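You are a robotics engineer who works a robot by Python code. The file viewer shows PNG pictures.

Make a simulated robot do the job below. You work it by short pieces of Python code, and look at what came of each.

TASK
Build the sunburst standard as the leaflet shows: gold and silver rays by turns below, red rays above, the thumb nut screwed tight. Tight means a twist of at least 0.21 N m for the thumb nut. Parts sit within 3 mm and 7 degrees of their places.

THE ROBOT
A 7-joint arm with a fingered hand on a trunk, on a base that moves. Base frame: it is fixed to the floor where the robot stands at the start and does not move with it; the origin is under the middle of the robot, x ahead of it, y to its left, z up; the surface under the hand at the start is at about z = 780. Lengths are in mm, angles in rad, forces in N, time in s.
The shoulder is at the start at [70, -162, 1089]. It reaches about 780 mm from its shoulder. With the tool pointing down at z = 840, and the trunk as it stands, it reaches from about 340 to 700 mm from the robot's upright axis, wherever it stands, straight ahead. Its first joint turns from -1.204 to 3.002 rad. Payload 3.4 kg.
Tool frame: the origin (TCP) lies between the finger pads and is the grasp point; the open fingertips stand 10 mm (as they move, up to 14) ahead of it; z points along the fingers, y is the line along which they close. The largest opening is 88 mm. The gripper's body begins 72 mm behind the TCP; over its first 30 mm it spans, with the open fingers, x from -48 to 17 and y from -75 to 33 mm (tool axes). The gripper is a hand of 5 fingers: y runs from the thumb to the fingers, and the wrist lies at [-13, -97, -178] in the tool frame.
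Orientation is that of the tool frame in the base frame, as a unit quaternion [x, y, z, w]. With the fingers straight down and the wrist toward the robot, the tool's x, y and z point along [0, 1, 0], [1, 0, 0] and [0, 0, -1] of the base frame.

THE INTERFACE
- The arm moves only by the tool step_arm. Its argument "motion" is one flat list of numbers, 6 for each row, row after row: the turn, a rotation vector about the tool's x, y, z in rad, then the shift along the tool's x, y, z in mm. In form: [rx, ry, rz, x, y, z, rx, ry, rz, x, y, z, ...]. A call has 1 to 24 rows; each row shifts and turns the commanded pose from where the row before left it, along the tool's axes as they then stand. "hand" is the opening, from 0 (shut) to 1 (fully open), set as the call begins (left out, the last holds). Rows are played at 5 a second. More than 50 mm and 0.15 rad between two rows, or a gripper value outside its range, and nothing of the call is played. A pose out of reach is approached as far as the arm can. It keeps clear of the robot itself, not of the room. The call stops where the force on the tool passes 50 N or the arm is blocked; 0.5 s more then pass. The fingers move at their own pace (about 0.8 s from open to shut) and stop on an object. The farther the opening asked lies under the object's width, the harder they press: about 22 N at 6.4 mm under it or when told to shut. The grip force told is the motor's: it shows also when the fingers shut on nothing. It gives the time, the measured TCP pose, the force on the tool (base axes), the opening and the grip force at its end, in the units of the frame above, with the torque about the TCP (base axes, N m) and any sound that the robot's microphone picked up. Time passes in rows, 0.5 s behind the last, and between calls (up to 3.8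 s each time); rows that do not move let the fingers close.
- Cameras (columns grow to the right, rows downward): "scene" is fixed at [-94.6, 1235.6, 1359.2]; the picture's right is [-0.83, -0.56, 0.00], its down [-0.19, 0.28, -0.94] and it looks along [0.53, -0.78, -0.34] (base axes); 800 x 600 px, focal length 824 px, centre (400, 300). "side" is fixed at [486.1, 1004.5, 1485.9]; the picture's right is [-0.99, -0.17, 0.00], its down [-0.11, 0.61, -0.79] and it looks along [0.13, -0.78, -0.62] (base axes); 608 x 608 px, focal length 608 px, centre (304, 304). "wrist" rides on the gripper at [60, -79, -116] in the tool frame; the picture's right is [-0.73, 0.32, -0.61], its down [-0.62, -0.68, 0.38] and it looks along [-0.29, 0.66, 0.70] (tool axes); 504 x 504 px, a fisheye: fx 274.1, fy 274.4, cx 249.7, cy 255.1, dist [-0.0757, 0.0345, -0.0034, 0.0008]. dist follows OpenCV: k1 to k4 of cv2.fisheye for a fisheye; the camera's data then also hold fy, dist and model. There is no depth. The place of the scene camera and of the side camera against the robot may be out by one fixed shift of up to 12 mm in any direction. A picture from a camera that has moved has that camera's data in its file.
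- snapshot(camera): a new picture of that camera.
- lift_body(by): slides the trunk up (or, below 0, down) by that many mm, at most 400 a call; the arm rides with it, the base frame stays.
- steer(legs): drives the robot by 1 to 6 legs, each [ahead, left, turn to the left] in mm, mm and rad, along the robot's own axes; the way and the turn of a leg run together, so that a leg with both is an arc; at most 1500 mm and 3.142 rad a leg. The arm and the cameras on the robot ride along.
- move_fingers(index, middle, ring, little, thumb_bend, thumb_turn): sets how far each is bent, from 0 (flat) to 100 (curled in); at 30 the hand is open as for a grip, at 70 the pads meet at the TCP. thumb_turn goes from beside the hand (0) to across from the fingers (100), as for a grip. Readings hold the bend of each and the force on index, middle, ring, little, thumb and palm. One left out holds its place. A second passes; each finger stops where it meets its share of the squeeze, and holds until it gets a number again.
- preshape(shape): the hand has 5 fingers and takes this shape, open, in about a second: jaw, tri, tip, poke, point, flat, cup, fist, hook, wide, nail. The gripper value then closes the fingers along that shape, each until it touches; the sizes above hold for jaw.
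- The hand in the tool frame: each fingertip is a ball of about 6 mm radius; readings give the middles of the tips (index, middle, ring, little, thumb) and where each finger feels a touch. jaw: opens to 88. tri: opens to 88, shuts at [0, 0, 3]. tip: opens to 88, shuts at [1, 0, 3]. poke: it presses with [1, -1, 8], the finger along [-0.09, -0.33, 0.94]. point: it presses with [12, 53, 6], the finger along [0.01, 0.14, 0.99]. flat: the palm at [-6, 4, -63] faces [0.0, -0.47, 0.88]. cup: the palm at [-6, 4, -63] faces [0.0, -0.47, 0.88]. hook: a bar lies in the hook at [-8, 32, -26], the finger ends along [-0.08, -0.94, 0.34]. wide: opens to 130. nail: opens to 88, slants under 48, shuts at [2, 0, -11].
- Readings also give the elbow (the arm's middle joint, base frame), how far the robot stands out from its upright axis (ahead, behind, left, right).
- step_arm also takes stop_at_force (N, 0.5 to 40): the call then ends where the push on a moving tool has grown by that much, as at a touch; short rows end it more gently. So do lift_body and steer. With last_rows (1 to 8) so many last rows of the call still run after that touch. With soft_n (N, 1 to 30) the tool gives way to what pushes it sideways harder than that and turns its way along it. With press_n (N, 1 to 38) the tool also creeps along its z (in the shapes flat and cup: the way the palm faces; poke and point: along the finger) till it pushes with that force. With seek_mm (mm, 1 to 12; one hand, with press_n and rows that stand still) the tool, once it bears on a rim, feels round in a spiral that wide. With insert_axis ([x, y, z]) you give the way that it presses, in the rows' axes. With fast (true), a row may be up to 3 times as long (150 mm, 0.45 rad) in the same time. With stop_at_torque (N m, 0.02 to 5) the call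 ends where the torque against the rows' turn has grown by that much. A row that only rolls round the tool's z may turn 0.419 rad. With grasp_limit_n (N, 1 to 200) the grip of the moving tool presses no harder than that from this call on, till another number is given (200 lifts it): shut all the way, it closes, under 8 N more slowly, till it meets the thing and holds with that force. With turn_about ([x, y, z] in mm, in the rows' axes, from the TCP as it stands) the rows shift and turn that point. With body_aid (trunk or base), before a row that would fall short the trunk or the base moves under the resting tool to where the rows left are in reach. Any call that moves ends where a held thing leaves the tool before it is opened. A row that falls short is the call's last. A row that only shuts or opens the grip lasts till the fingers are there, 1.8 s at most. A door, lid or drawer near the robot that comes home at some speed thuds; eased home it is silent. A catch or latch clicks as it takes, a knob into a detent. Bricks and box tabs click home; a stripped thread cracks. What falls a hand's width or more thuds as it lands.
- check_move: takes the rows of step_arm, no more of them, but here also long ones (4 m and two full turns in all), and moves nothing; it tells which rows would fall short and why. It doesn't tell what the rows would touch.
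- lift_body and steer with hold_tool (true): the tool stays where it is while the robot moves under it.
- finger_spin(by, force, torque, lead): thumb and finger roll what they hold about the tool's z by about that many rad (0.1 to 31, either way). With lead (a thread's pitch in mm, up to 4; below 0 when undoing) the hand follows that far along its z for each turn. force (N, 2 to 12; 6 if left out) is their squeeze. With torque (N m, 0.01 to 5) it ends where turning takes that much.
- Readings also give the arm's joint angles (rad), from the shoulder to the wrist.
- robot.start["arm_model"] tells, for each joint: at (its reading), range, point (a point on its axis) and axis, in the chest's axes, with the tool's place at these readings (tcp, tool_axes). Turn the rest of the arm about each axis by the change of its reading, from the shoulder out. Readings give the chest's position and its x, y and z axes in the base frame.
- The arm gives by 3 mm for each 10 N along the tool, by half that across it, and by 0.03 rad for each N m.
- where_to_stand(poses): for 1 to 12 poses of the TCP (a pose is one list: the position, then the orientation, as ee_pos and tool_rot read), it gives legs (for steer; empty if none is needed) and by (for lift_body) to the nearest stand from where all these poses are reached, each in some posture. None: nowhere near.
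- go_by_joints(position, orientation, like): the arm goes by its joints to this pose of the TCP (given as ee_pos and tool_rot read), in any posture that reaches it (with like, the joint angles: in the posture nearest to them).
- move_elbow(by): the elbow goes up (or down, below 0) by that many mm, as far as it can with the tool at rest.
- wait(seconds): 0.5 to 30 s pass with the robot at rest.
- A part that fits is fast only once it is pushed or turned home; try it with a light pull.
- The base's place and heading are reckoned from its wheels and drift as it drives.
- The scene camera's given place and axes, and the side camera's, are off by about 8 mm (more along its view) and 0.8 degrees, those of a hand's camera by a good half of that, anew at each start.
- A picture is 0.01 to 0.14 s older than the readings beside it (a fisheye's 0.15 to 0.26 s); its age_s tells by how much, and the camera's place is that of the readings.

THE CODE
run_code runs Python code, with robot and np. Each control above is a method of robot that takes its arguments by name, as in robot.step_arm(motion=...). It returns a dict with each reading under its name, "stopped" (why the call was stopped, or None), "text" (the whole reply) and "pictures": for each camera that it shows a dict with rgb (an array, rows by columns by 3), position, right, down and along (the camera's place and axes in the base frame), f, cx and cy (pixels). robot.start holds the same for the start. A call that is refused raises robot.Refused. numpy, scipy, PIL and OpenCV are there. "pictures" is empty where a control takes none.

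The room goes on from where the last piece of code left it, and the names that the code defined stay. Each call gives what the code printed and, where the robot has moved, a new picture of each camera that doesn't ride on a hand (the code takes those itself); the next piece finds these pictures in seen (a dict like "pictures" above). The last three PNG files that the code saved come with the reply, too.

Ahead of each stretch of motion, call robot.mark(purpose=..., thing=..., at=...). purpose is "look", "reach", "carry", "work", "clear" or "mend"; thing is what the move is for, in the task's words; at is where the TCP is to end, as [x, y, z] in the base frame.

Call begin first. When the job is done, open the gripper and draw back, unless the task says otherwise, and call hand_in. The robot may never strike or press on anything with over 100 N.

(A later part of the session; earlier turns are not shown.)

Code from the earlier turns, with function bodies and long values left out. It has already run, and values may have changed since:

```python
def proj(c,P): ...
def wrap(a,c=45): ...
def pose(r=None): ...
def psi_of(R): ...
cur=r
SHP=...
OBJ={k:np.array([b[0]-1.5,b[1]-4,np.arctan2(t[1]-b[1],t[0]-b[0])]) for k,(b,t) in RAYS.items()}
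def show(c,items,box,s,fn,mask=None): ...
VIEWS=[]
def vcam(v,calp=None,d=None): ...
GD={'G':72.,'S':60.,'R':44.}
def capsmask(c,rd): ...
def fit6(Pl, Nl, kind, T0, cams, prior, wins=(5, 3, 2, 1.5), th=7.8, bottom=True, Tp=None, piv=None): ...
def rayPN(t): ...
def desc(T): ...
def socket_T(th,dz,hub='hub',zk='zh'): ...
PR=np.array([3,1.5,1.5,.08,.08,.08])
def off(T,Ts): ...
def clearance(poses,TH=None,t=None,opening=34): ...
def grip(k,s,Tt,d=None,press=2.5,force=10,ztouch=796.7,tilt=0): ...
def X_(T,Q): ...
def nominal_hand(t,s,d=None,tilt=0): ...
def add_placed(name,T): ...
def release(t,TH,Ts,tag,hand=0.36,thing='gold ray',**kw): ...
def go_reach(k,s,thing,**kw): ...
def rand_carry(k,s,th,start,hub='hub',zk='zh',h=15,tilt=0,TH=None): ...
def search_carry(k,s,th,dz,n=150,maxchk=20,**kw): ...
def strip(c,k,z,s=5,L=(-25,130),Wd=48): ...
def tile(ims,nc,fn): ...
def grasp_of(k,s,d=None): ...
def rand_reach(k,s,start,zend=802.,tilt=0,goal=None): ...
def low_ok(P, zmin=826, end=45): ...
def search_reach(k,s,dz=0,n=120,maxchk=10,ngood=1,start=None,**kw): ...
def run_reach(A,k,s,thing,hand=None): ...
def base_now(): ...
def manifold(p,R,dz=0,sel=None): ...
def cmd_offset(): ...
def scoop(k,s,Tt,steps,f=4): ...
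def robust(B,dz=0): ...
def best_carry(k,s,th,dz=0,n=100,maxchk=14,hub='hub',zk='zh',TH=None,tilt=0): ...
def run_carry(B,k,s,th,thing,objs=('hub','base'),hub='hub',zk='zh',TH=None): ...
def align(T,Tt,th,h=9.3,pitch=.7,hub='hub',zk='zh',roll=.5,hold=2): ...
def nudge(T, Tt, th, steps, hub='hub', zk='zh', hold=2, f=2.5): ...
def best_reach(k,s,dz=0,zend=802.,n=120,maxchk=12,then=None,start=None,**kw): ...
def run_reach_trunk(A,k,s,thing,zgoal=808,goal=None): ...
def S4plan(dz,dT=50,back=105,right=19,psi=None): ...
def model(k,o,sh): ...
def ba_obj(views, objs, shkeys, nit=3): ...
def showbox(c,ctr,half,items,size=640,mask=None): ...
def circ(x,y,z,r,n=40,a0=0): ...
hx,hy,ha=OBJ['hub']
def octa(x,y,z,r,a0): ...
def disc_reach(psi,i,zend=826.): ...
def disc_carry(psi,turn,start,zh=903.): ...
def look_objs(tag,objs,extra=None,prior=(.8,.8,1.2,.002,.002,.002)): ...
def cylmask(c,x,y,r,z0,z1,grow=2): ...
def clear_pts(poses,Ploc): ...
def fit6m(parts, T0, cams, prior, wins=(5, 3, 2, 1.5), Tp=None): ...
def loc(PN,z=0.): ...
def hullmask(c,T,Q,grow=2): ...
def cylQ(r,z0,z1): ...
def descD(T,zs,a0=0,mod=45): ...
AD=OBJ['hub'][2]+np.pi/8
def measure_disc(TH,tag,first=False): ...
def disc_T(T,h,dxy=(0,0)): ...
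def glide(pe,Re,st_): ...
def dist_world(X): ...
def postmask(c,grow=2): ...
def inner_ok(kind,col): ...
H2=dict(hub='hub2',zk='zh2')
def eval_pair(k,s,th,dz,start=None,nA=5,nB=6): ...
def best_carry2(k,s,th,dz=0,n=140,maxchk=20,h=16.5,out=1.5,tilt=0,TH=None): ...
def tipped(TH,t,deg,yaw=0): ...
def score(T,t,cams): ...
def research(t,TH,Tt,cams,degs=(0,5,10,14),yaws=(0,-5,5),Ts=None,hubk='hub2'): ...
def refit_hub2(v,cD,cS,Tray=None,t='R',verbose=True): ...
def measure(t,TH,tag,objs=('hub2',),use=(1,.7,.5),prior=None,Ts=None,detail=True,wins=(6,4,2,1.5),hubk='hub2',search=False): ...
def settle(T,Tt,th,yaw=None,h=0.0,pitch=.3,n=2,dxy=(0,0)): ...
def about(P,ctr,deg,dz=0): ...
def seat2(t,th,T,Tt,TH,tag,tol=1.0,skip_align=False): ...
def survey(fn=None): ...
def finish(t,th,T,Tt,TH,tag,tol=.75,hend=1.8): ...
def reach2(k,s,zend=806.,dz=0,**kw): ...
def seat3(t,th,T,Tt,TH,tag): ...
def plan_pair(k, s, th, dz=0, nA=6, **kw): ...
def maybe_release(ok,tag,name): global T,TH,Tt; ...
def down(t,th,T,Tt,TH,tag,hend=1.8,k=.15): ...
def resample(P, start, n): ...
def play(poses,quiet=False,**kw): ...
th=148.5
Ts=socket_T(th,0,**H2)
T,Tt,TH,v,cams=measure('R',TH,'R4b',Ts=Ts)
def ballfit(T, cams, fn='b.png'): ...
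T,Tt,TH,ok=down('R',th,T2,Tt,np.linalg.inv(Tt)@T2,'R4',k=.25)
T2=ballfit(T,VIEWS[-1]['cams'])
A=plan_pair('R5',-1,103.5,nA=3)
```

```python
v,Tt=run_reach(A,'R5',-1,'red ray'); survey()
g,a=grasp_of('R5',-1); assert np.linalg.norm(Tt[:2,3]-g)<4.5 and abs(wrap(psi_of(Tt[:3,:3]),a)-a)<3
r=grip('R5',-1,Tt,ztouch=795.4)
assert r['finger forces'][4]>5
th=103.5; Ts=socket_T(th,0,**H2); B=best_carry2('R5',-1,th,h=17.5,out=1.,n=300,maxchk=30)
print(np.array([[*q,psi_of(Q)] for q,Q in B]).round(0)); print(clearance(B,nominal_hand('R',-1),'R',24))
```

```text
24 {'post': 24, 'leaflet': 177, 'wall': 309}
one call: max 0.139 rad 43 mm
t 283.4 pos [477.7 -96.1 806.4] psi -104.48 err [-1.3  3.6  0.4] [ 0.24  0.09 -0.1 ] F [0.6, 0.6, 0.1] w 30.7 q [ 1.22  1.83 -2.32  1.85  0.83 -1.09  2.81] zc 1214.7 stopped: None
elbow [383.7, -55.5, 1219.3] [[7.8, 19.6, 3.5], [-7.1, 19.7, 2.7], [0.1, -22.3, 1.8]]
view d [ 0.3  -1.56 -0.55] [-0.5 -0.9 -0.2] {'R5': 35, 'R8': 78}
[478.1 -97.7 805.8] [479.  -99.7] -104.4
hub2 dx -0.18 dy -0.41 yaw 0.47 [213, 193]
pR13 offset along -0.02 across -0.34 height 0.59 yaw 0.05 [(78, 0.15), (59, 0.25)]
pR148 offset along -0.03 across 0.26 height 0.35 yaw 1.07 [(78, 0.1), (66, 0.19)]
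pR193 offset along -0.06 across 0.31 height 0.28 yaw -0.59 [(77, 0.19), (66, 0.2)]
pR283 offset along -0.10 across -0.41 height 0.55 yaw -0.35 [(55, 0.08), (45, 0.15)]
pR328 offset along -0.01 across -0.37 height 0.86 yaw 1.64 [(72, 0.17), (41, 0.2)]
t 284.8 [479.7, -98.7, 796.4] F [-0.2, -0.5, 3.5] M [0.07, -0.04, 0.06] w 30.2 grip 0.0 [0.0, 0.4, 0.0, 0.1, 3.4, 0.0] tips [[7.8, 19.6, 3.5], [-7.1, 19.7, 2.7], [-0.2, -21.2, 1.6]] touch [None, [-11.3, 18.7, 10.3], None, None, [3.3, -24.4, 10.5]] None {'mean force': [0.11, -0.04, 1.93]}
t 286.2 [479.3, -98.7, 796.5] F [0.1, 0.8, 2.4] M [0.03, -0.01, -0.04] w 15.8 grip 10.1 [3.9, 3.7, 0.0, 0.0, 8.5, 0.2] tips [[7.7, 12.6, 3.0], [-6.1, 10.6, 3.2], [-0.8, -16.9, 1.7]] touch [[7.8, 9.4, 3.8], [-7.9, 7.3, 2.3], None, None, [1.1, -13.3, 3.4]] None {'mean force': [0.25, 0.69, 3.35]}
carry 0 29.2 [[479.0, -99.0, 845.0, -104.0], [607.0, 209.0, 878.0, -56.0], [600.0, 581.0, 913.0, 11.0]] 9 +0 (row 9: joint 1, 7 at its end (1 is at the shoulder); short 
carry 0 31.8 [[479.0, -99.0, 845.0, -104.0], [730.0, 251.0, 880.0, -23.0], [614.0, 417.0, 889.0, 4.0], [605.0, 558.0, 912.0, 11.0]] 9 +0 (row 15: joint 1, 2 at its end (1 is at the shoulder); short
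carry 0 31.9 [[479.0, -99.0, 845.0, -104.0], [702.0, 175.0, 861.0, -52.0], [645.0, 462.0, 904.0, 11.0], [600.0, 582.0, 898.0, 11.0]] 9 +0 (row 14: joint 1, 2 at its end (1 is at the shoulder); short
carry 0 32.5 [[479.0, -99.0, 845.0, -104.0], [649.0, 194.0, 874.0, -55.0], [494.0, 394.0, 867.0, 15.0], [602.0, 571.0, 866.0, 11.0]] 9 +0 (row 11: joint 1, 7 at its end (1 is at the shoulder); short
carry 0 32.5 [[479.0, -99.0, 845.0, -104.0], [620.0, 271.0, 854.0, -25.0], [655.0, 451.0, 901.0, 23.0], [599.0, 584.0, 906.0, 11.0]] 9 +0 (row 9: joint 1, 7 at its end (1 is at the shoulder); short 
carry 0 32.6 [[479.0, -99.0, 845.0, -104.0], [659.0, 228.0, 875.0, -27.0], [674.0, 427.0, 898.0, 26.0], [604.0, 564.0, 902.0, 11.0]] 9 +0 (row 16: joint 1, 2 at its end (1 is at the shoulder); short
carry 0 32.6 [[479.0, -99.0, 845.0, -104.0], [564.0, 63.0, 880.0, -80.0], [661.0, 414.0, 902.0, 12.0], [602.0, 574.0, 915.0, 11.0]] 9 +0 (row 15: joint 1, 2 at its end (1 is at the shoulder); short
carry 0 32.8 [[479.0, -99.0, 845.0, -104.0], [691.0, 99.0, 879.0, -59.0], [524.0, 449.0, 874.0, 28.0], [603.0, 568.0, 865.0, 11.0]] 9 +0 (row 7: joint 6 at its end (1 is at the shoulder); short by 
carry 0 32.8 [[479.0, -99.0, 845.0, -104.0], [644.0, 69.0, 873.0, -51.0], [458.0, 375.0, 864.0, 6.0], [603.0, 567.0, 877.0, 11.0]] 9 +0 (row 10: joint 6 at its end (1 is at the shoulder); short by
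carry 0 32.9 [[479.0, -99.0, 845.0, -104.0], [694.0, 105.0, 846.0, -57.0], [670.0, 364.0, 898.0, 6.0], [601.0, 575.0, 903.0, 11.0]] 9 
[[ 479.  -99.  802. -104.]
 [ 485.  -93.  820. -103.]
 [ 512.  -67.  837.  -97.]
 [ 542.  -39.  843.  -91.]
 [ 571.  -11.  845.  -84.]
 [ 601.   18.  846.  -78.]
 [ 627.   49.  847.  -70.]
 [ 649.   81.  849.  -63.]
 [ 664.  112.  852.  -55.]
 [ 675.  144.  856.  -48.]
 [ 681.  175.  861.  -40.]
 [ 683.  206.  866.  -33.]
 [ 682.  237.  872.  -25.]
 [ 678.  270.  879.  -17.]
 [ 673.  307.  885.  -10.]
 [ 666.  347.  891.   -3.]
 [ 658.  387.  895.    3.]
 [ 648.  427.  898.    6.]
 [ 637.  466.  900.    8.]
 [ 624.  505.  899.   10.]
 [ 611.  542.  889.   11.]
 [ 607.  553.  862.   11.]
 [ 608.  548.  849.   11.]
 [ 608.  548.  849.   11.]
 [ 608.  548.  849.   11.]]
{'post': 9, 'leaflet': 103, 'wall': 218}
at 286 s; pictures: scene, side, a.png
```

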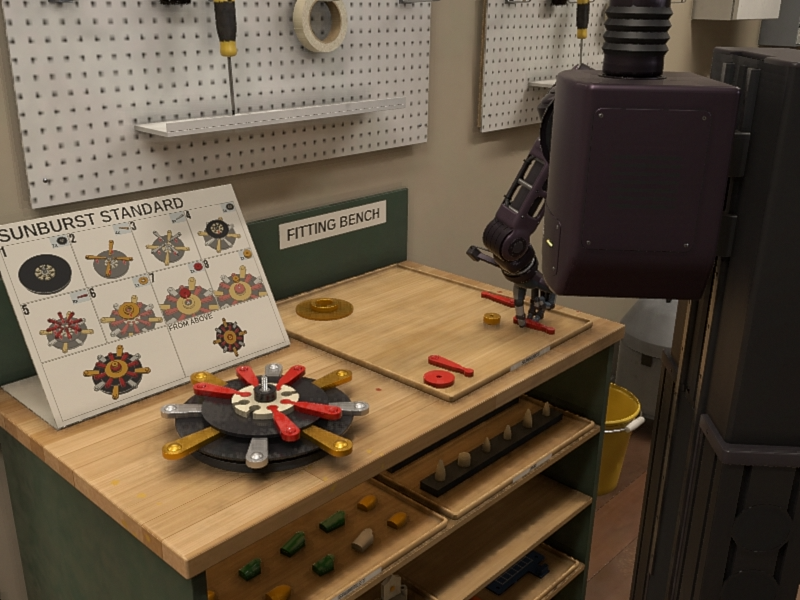

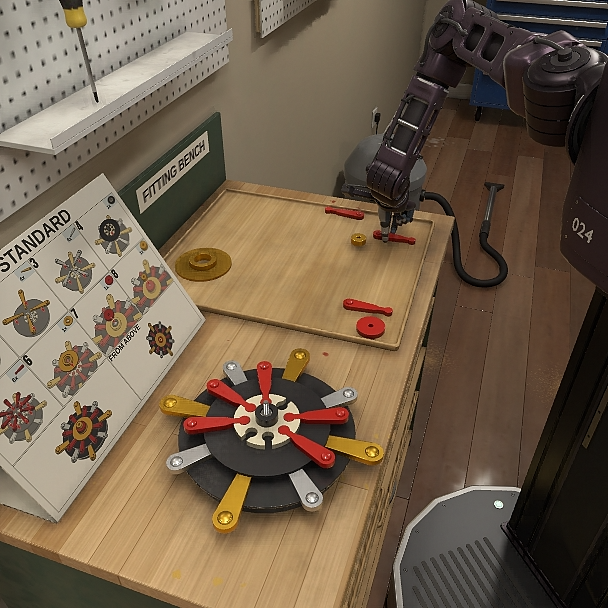

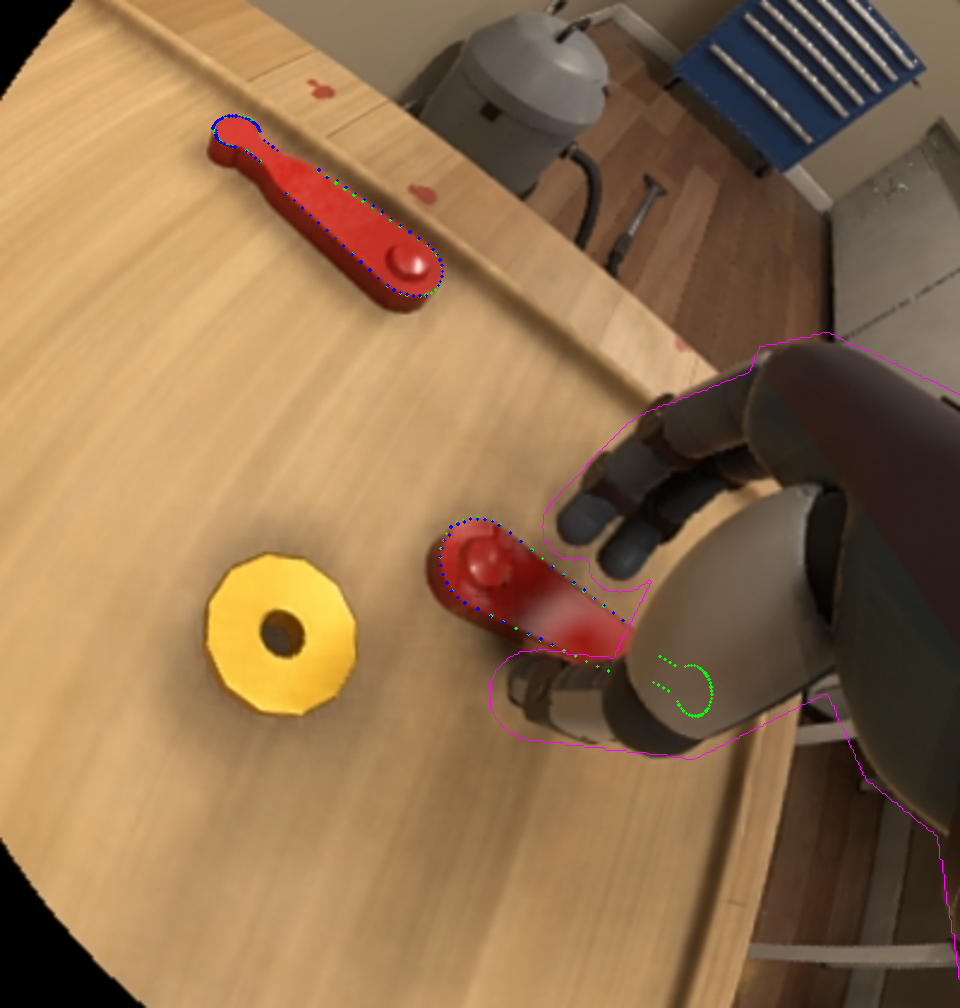

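```python
T,Tt,TH,v,cams=run_carry(B,'R5',-1,th,'red ray',objs=('hub2',),**H2)
T2=ballfit(T,cams)
```

```text
one call: max 0.138 rad 43 mm
t 291.9 pos [609.4 546.  843.8] psi 11.44 err [ 1.5 -1.5 -5.1] [-0.5   0.11  0.15] F [0.2, 0.1, -0.2] w 14.4 q [ 1.48  0.36 -2.15  1.77  0.68 -1.26  2.11] zc 1212.5 stopped: None
[5.1, 4.5, 0.0, 0.0, 9.6, 0.0] [[8.3, 8.2, 3.6], [-9.0, 8.7, 3.8], None, None, [-0.5, -11.8, 3.4]] elbow [583.6, 311.3, 1169.8]
hub2 dx -0.39 dy -0.53 yaw 0.62 [2, 122]
view d [ 0.54  0.97 -0.28] [ 0.9 -0.3  1.3] {'hub2': 111} tool [52.16 -3.93 13.08]
  fixed  offset along 0.08 across -2.25 height 13.25 yaw 0.51  pitch(ball down+) -1.79 roll 0.29 [1.05 0.52 1.88] [(28, 0.16), (18, 0.11)]
  all    offset along -0.26 across -1.94 height 12.82 yaw -0.17  pitch(ball down+) -0.90 roll 0.61 [0.24 0.5  1.53] [(16, 0.07), (26, 0.15), (21, 0.5)]
  scores [32, 32, 31, 31, 30, 23]
  in hand: ball [-52.5   0.2   0.5] grasp pt [-0.5 -1.8  1.1]
  ball   offset along -0.23 across -2.02 height 11.62 yaw -0.03  pitch(ball down+) 0.17 roll 0.54 [0.21 0.3  0.35] [(23, 0.1), (25, 0.15), (35, 0.38)]
at 292 s; pictures: scene, side, a.png, b.png
```

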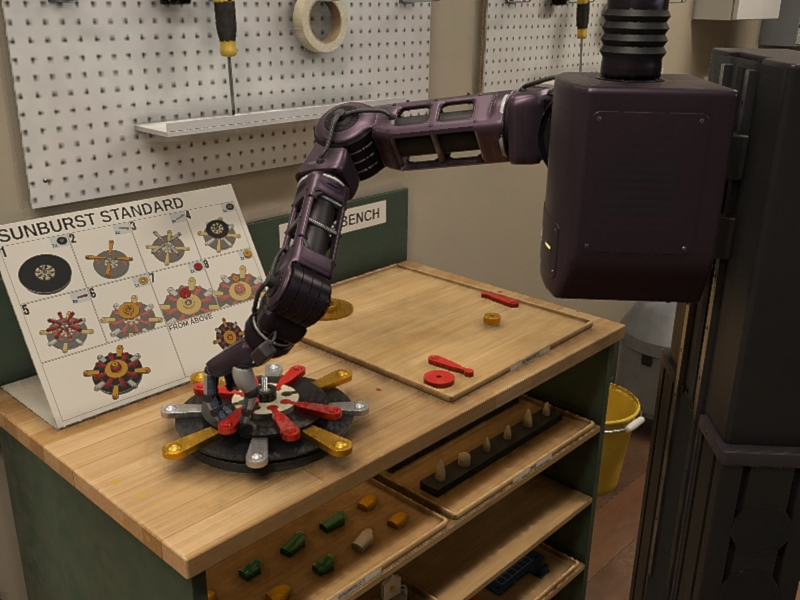

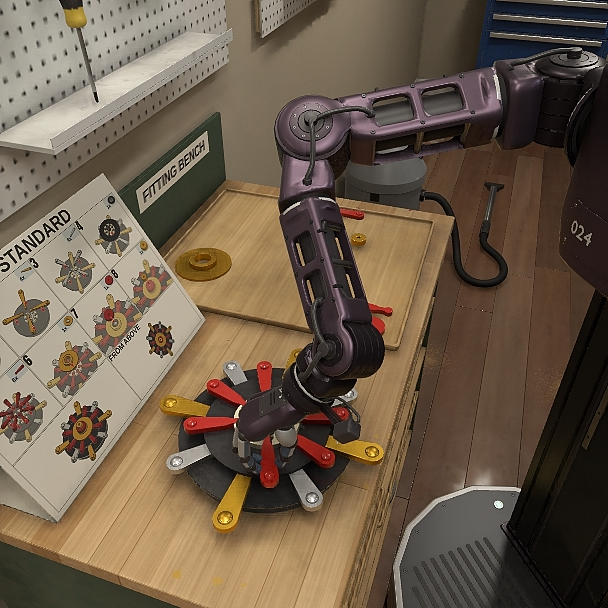

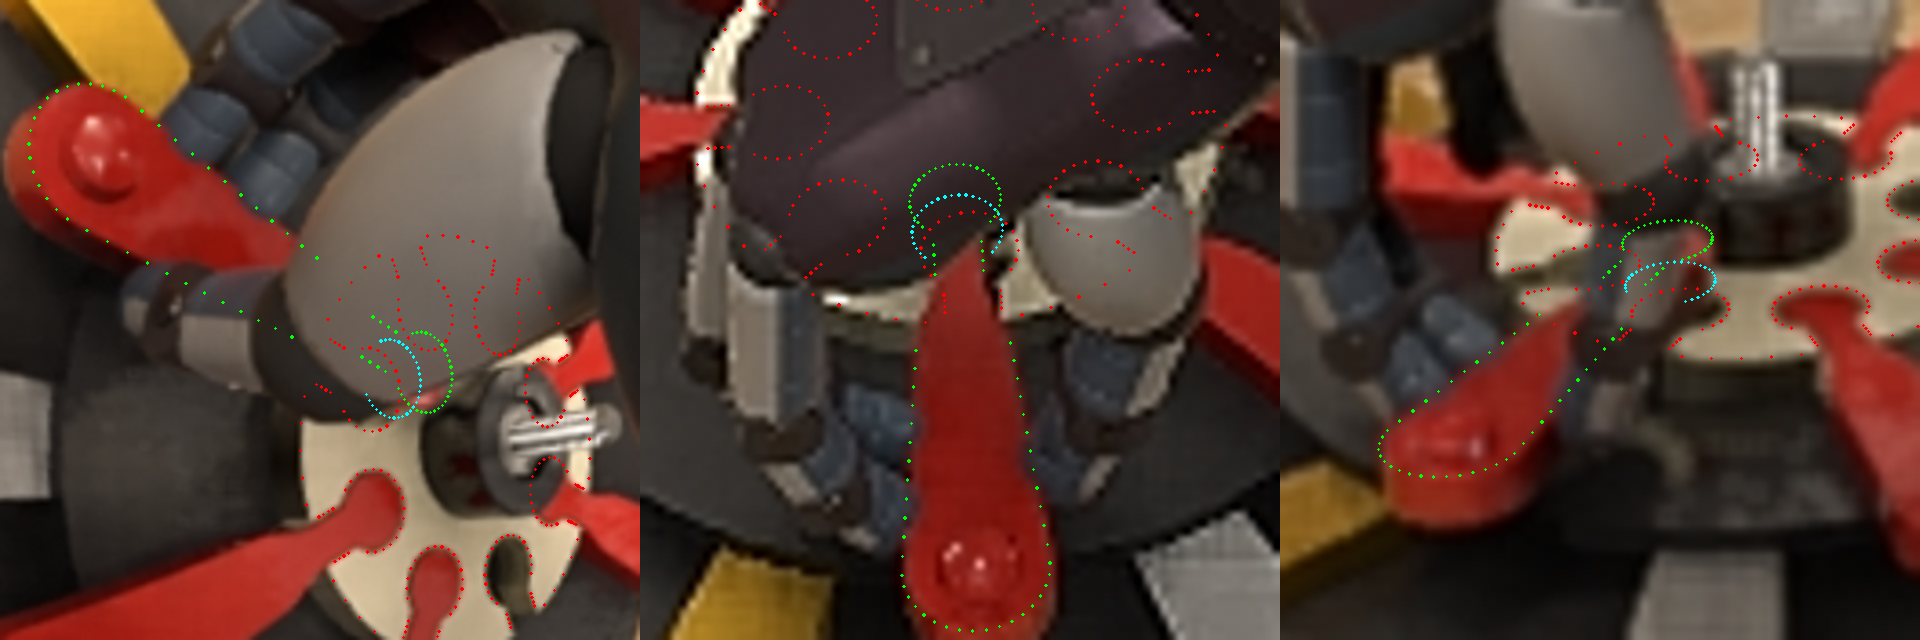

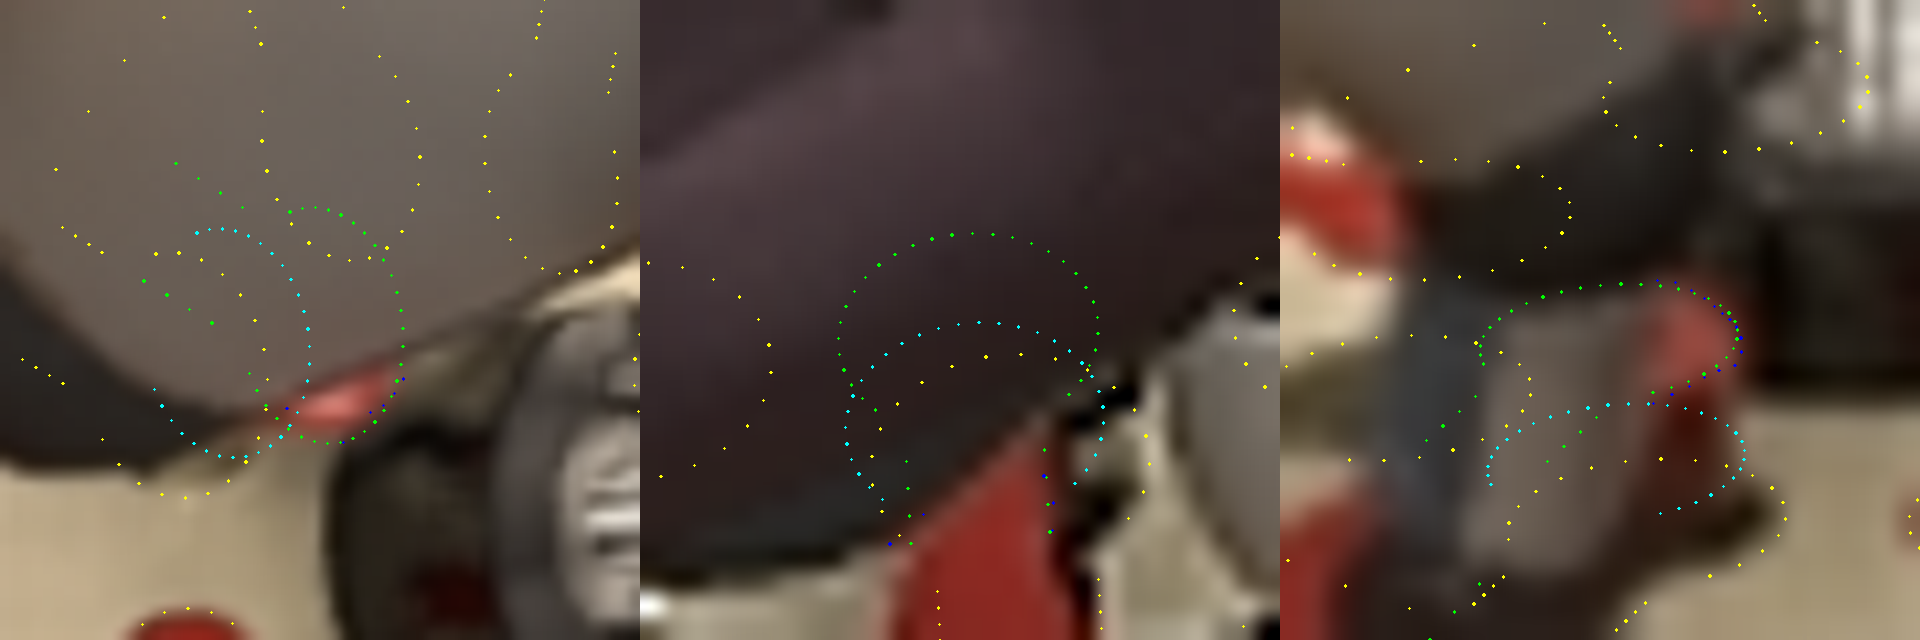

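```python
OBJ['hub2']=np.array([hx-.18,hy-.41,AD+np.radians(.47)])
_refit_hub2=refit_hub2
def refit_hub2(v,cD,cS,Tray=None,t='R',verbose=True):
    o=OBJ['hub2'].copy(); n=(~capsmask(cD,cur)[tuple(proj(cD,model('hub2',o,SHP)[0]).astype(int)[:,::-1].T)]).sum()
    if n<70: print('hub2 kept'); return
    _refit_hub2(v,cD,cS,Tray,t,verbose)
TH=np.linalg.inv(Tt)@T2
T,Tt,TH,v,cams=measure('R',TH,'R5a',Ts=Ts); T2=ballfit(T,cams); TH=np.linalg.inv(Tt)@T2
r=align(T2,Tt,th,h=10.,pitch=1.2,**H2)
T,Tt,TH,v,cams=measure('R',TH,'R5b',Ts=Ts); T2=ballfit(T,cams)
```

```text
hub2 kept
view d [ 0.76  1.13 -0.3 ] [ 1.1 -0.5  1. ] {'hub2': 111} tool [52.2  -3.73 13.06]
  fixed  offset along -0.18 across -1.94 height 13.08 yaw 0.67  pitch(ball down+) -1.58 roll -0.07 [1.05 0.52 1.85] [(27, 0.15), (17, 0.11)]
  all    offset along 0.04 across -1.84 height 11.98 yaw 0.38  pitch(ball down+) 0.46 roll 1.51 [0.24 0.51 1.51] [(17, 0.05), (27, 0.11), (15, 0.55)]
  scores [31, 31, 30, 30, 28, 21]
  in hand: ball [-52.2   0.2   1.3] grasp pt [-0.3 -2.2  0.7]
  ball   offset along 0.03 across -1.76 height 11.83 yaw 0.30  pitch(ball down+) 0.57 roll 1.32 [0.21 0.3  0.35] [(24, 0.08), (27, 0.12), (30, 0.41)]
t 292.8 pos [607.8 546.2 842.3] psi 11.03 err [-0.2  0.6 -0.3] [ 0.32  0.19 -0.1 ] F [-0.4, -0.1, -0.1] w 14.6 q [ 1.47  0.36 -2.15  1.78  0.66 -1.26  2.14] zc 1212.5 stopped: None
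hub2 kept
view d [ 0.13  0.15 -0.  ] [0.2 0.  0.6] {'hub2': 108} tool [51.85 -1.27 11.86]
  fixed  offset along 0.33 across 0.75 height 11.10 yaw -0.42  pitch(ball down+) -0.19 roll -1.07 [0.95 0.46 1.95] [(29, 0.14), (18, 0.08)]
  all    offset along -0.31 across 0.93 height 10.96 yaw -0.84  pitch(ball down+) -0.16 roll 0.36 [0.25 0.44 1.55] [(18, 0.09), (29, 0.17), (18, 0.28)]
  scores [36, 35, 35, 35, 34, 21]
  in hand: ball [-52.2   0.3   0.4] grasp pt [-0.2 -1.4  1. ]
  ball   offset along -0.17 across 0.35 height 9.95 yaw -0.26  pitch(ball down+) 0.77 roll 0.61 [0.23 0.23 0.32] [(28, 0.14), (29, 0.2), (33, 0.28)]
at 293 s; pictures: scene, side, a.png, b.png
```

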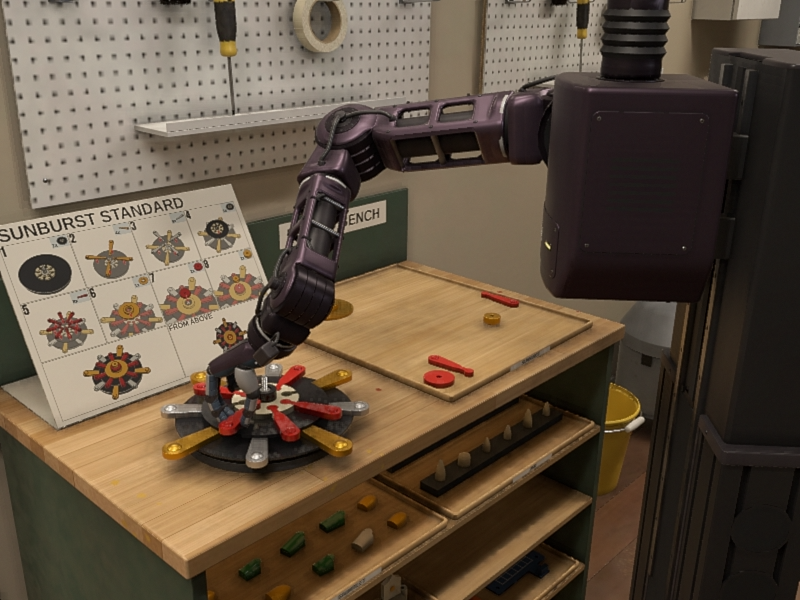

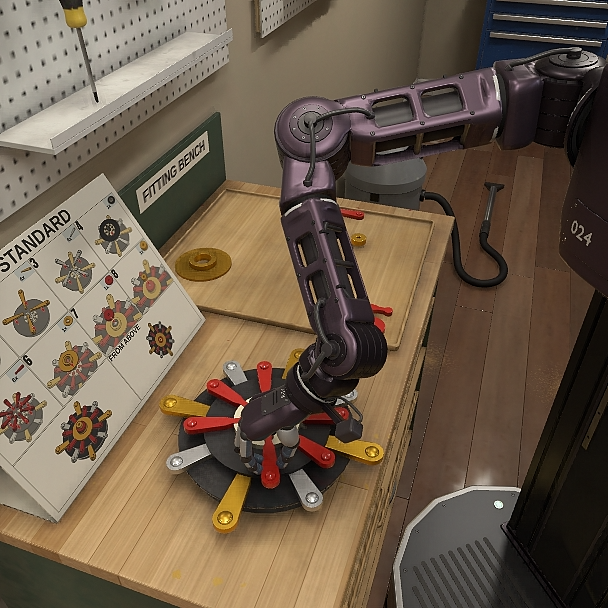

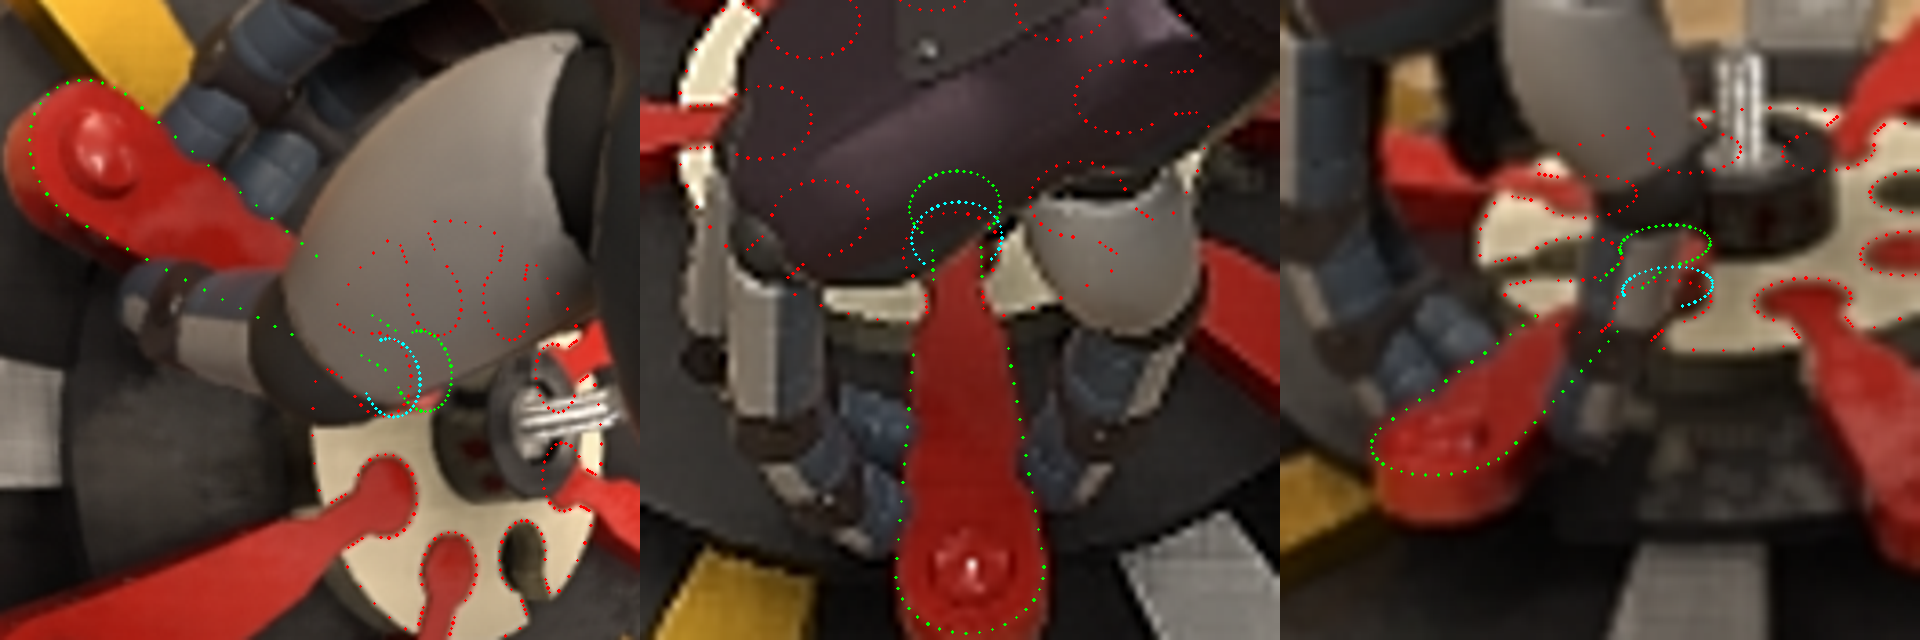

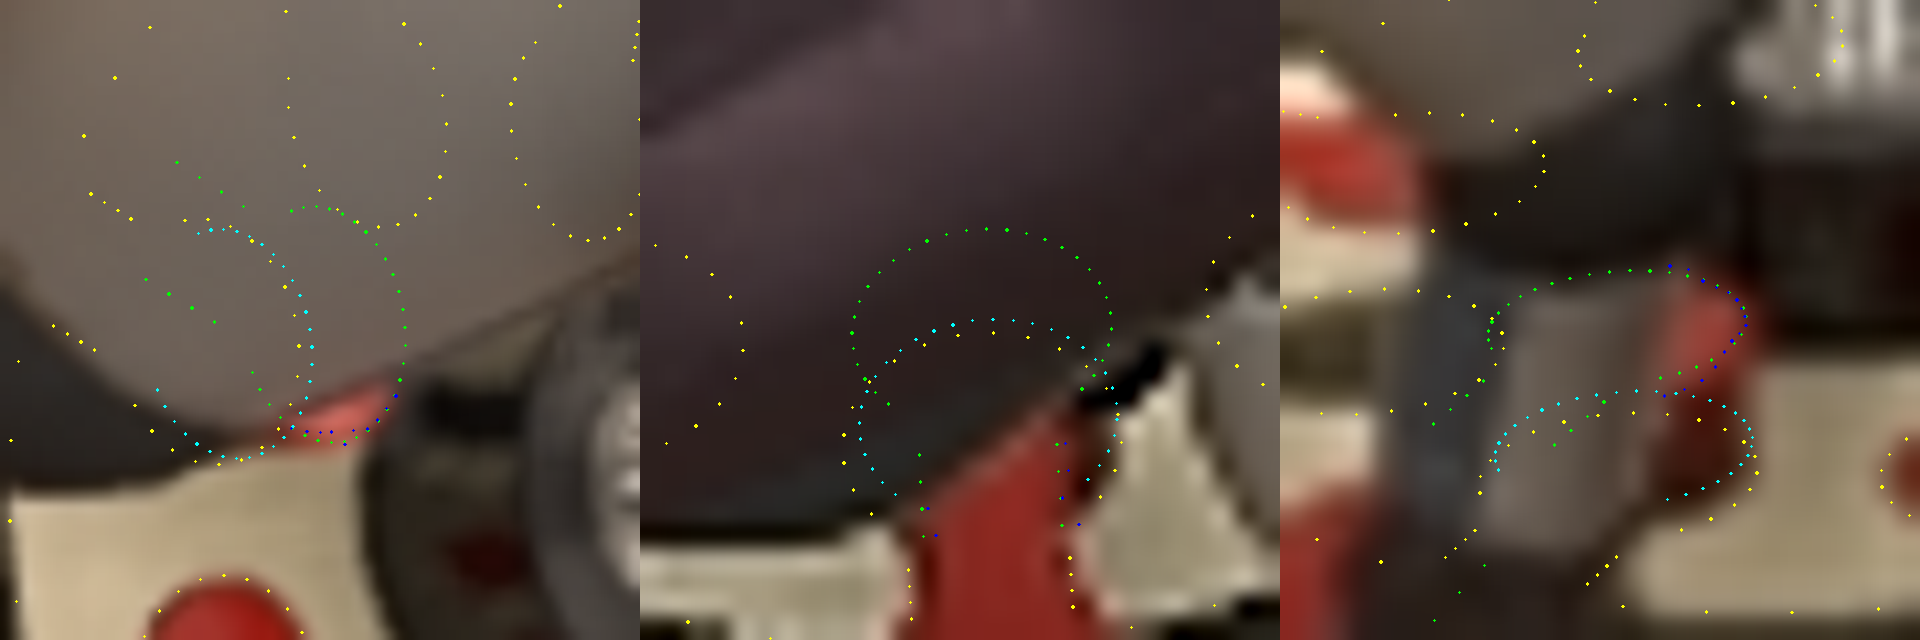

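```python
T,Tt,TH,ok=down('R',th,T2,Tt,np.linalg.inv(Tt)@T2,'R5',k=-.1); print(ok)
T2=ballfit(T,VIEWS[-1]['cams'])
```

```text
t 294.2 pos [607.7 545.1 834.1] psi 11.03 err [-0.2 -1.3 -0.3] [-0.22 -0.05 -0.27] F [0.5, 0.5, -0.5] w 14.6 q [ 1.45  0.36 -2.15  1.76  0.64 -1.26  2.14] zc 1212.5 stopped: None
[5.0, 4.9, 0.0, 0.0, 9.6, 0.0] [[8.0, 8.1, 3.2], [-6.8, 8.6, 3.1], None, None, [-0.1, -11.8, 2.2]]
hub2 kept
view d [0.12 0.63 0.79] [-0.9 -0.9  0.4] {'hub2': 107} tool [51.11 -1.08  4.57]
  fixed  offset along -0.21 across 0.88 height 4.35 yaw -0.26  pitch(ball down+) -1.24 roll -0.37 [0.72 0.52 1.71] [(33, 0.13), (20, 0.07)]
  all    offset along -1.42 across 1.57 height 4.16 yaw -1.62  pitch(ball down+) -1.34 roll -1.38 [0.24 0.53 1.45] [(20, 0.11), (31, 0.23), (18, 0.24)]
  scores [35, 34, 34, 34, 33, 31]
  in hand: ball [-52.6  -0.1  -0.1] grasp pt [-0.6 -1.2  1.6]
True
  ball   offset along -1.14 across 0.49 height 2.70 yaw -0.46  pitch(ball down+) 0.18 roll -0.58 [0.24 0.31 0.43] [(25, 0.13), (32, 0.4), (27, 0.41)]
at 294 s; pictures: scene, side, a.png, b.png
```

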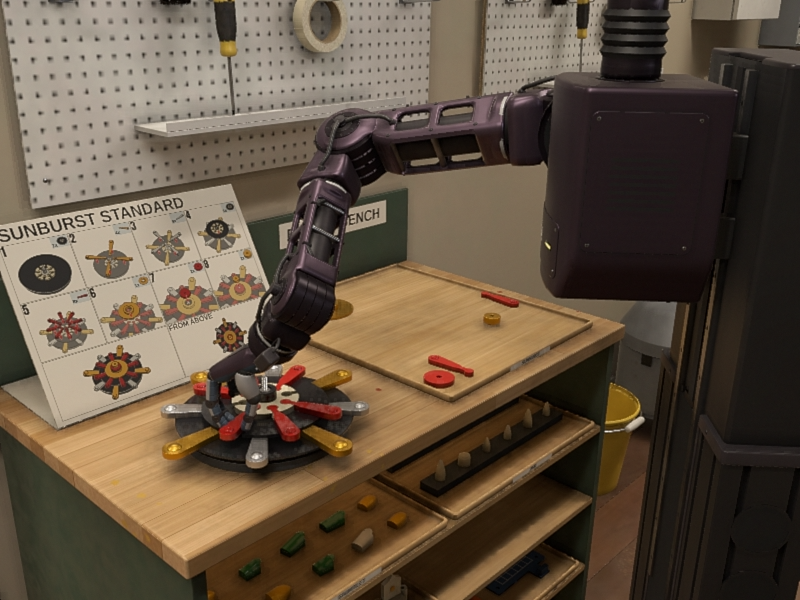

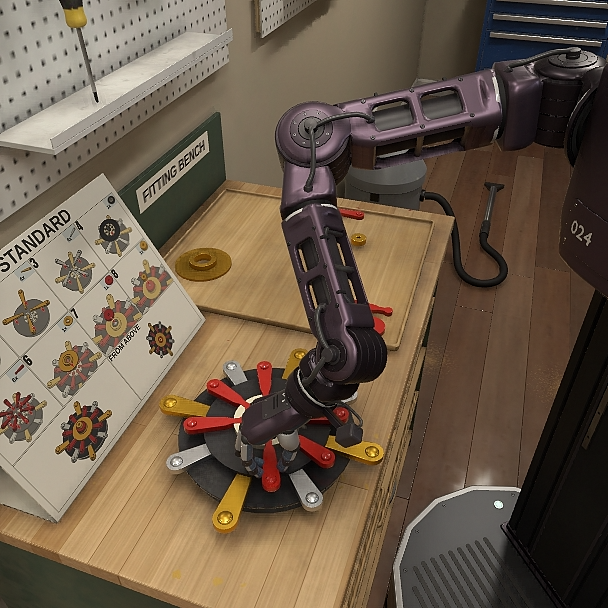

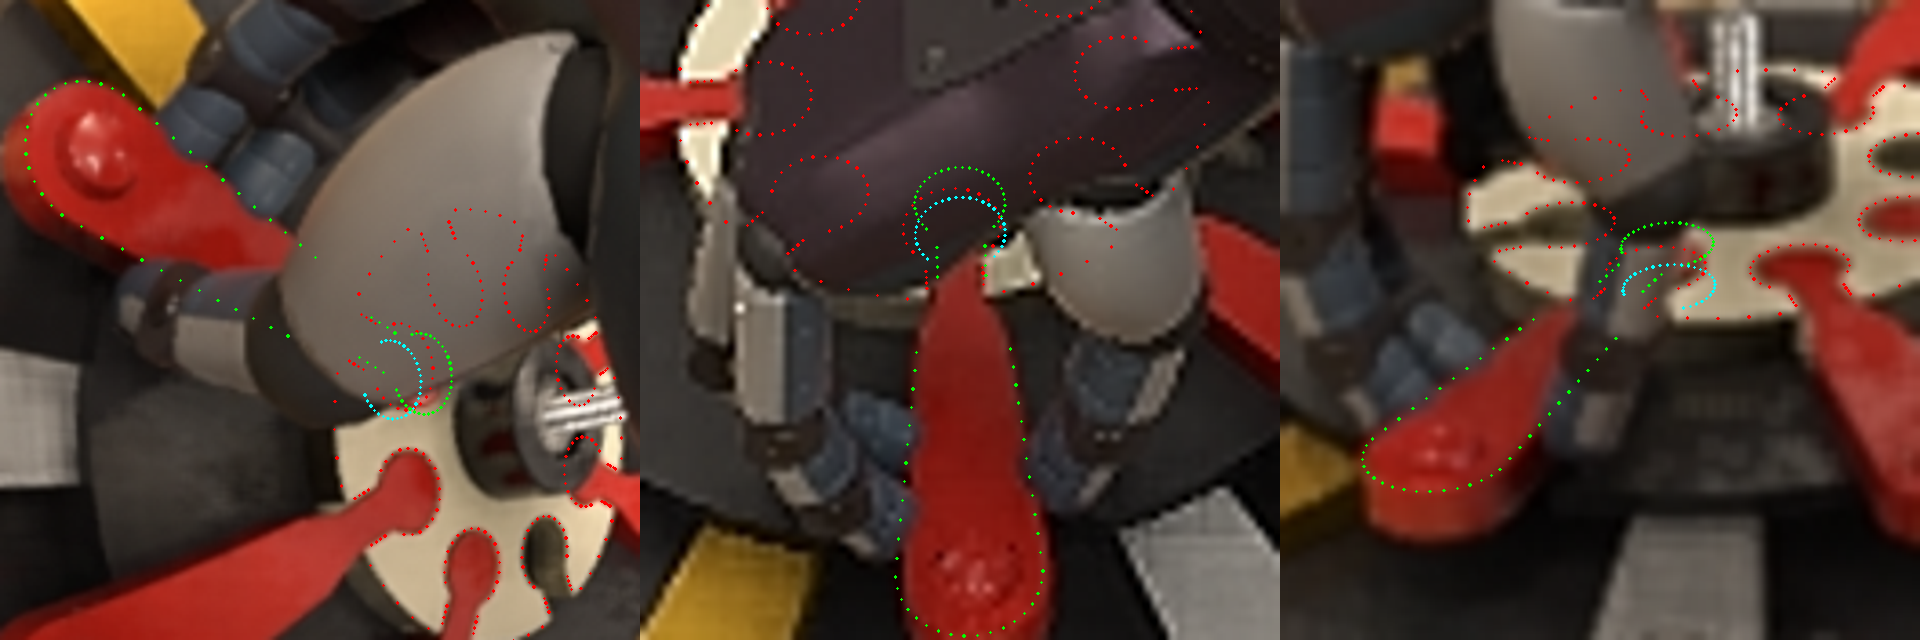

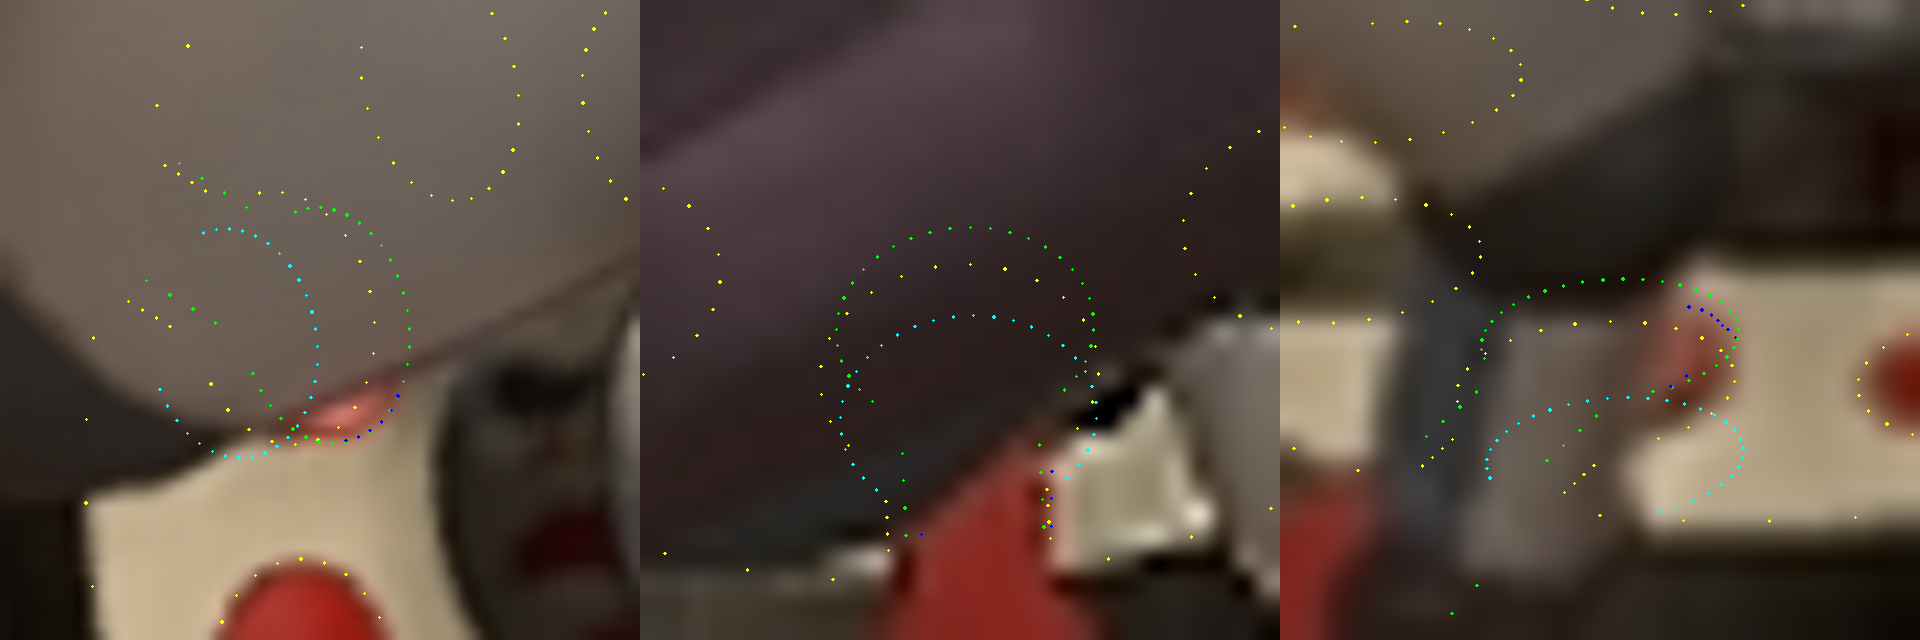

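```python
T,Tt,TH,v,cams=release('R',np.linalg.inv(Tt)@T2,Ts,'R5rel',hand=0.33,thing='red ray'); add_placed('pR103',T)
vs=[v for v in VIEWS if 'R8' in v['objs'] and v['c'].get('model') and 'm' in v and 'R8' in v['m'] and (v['m']['R8'][2]>0).sum()>50]
print([v['c']['tag'] for v in vs])
tile([strip(vcam(v),'R8',z) for v in vs[-3:] for z in (793.5,786.5)],2,'b.png')
```

```text
t 295.7 [607.4, 545.1, 834.1] F [1.1, 0.6, -0.6] M [0.0, 0.02, 0.01] w 28.6 grip 0.1 [0.0, 0.0, 0.0, 0.1, 0.0, 0.0] tips [[8.0, 20.8, 3.0], [-6.6, 20.4, 3.1], [0.0, -21.1, 3.1]] touch None None {'mean force': [0.26, 0.03, -0.09]}
hub2 kept
view d [-0.05  0.97 -0.08] [ 0.4 -0.1  0.1] {'hub2': 107} tool [51.7  -0.63  3.58]
  fixed  offset along 0.09 across 0.25 height 1.78 yaw 0.97  pitch(ball down+) -1.34 roll -1.68 [0.6  0.54 1.33] [(45, 0.12), (35, 0.1)]
  all    offset along -0.25 across 0.51 height 1.63 yaw 0.61  pitch(ball down+) -1.24 roll -1.23 [0.2  0.46 0.8 ] [(33, 0.1), (42, 0.16), (34, 0.11)]
  scores [68, 67, 67, 67, 66, 66]
  in hand: ball [-52.    1.3   1.4] grasp pt [-0.1 -1.7  3.1]
['start', 'atS3', 'atS3b', 'atS2', 'atR7', 'atR4', 'atR5']
at 296 s; pictures: scene, side, a.png, b.png
```

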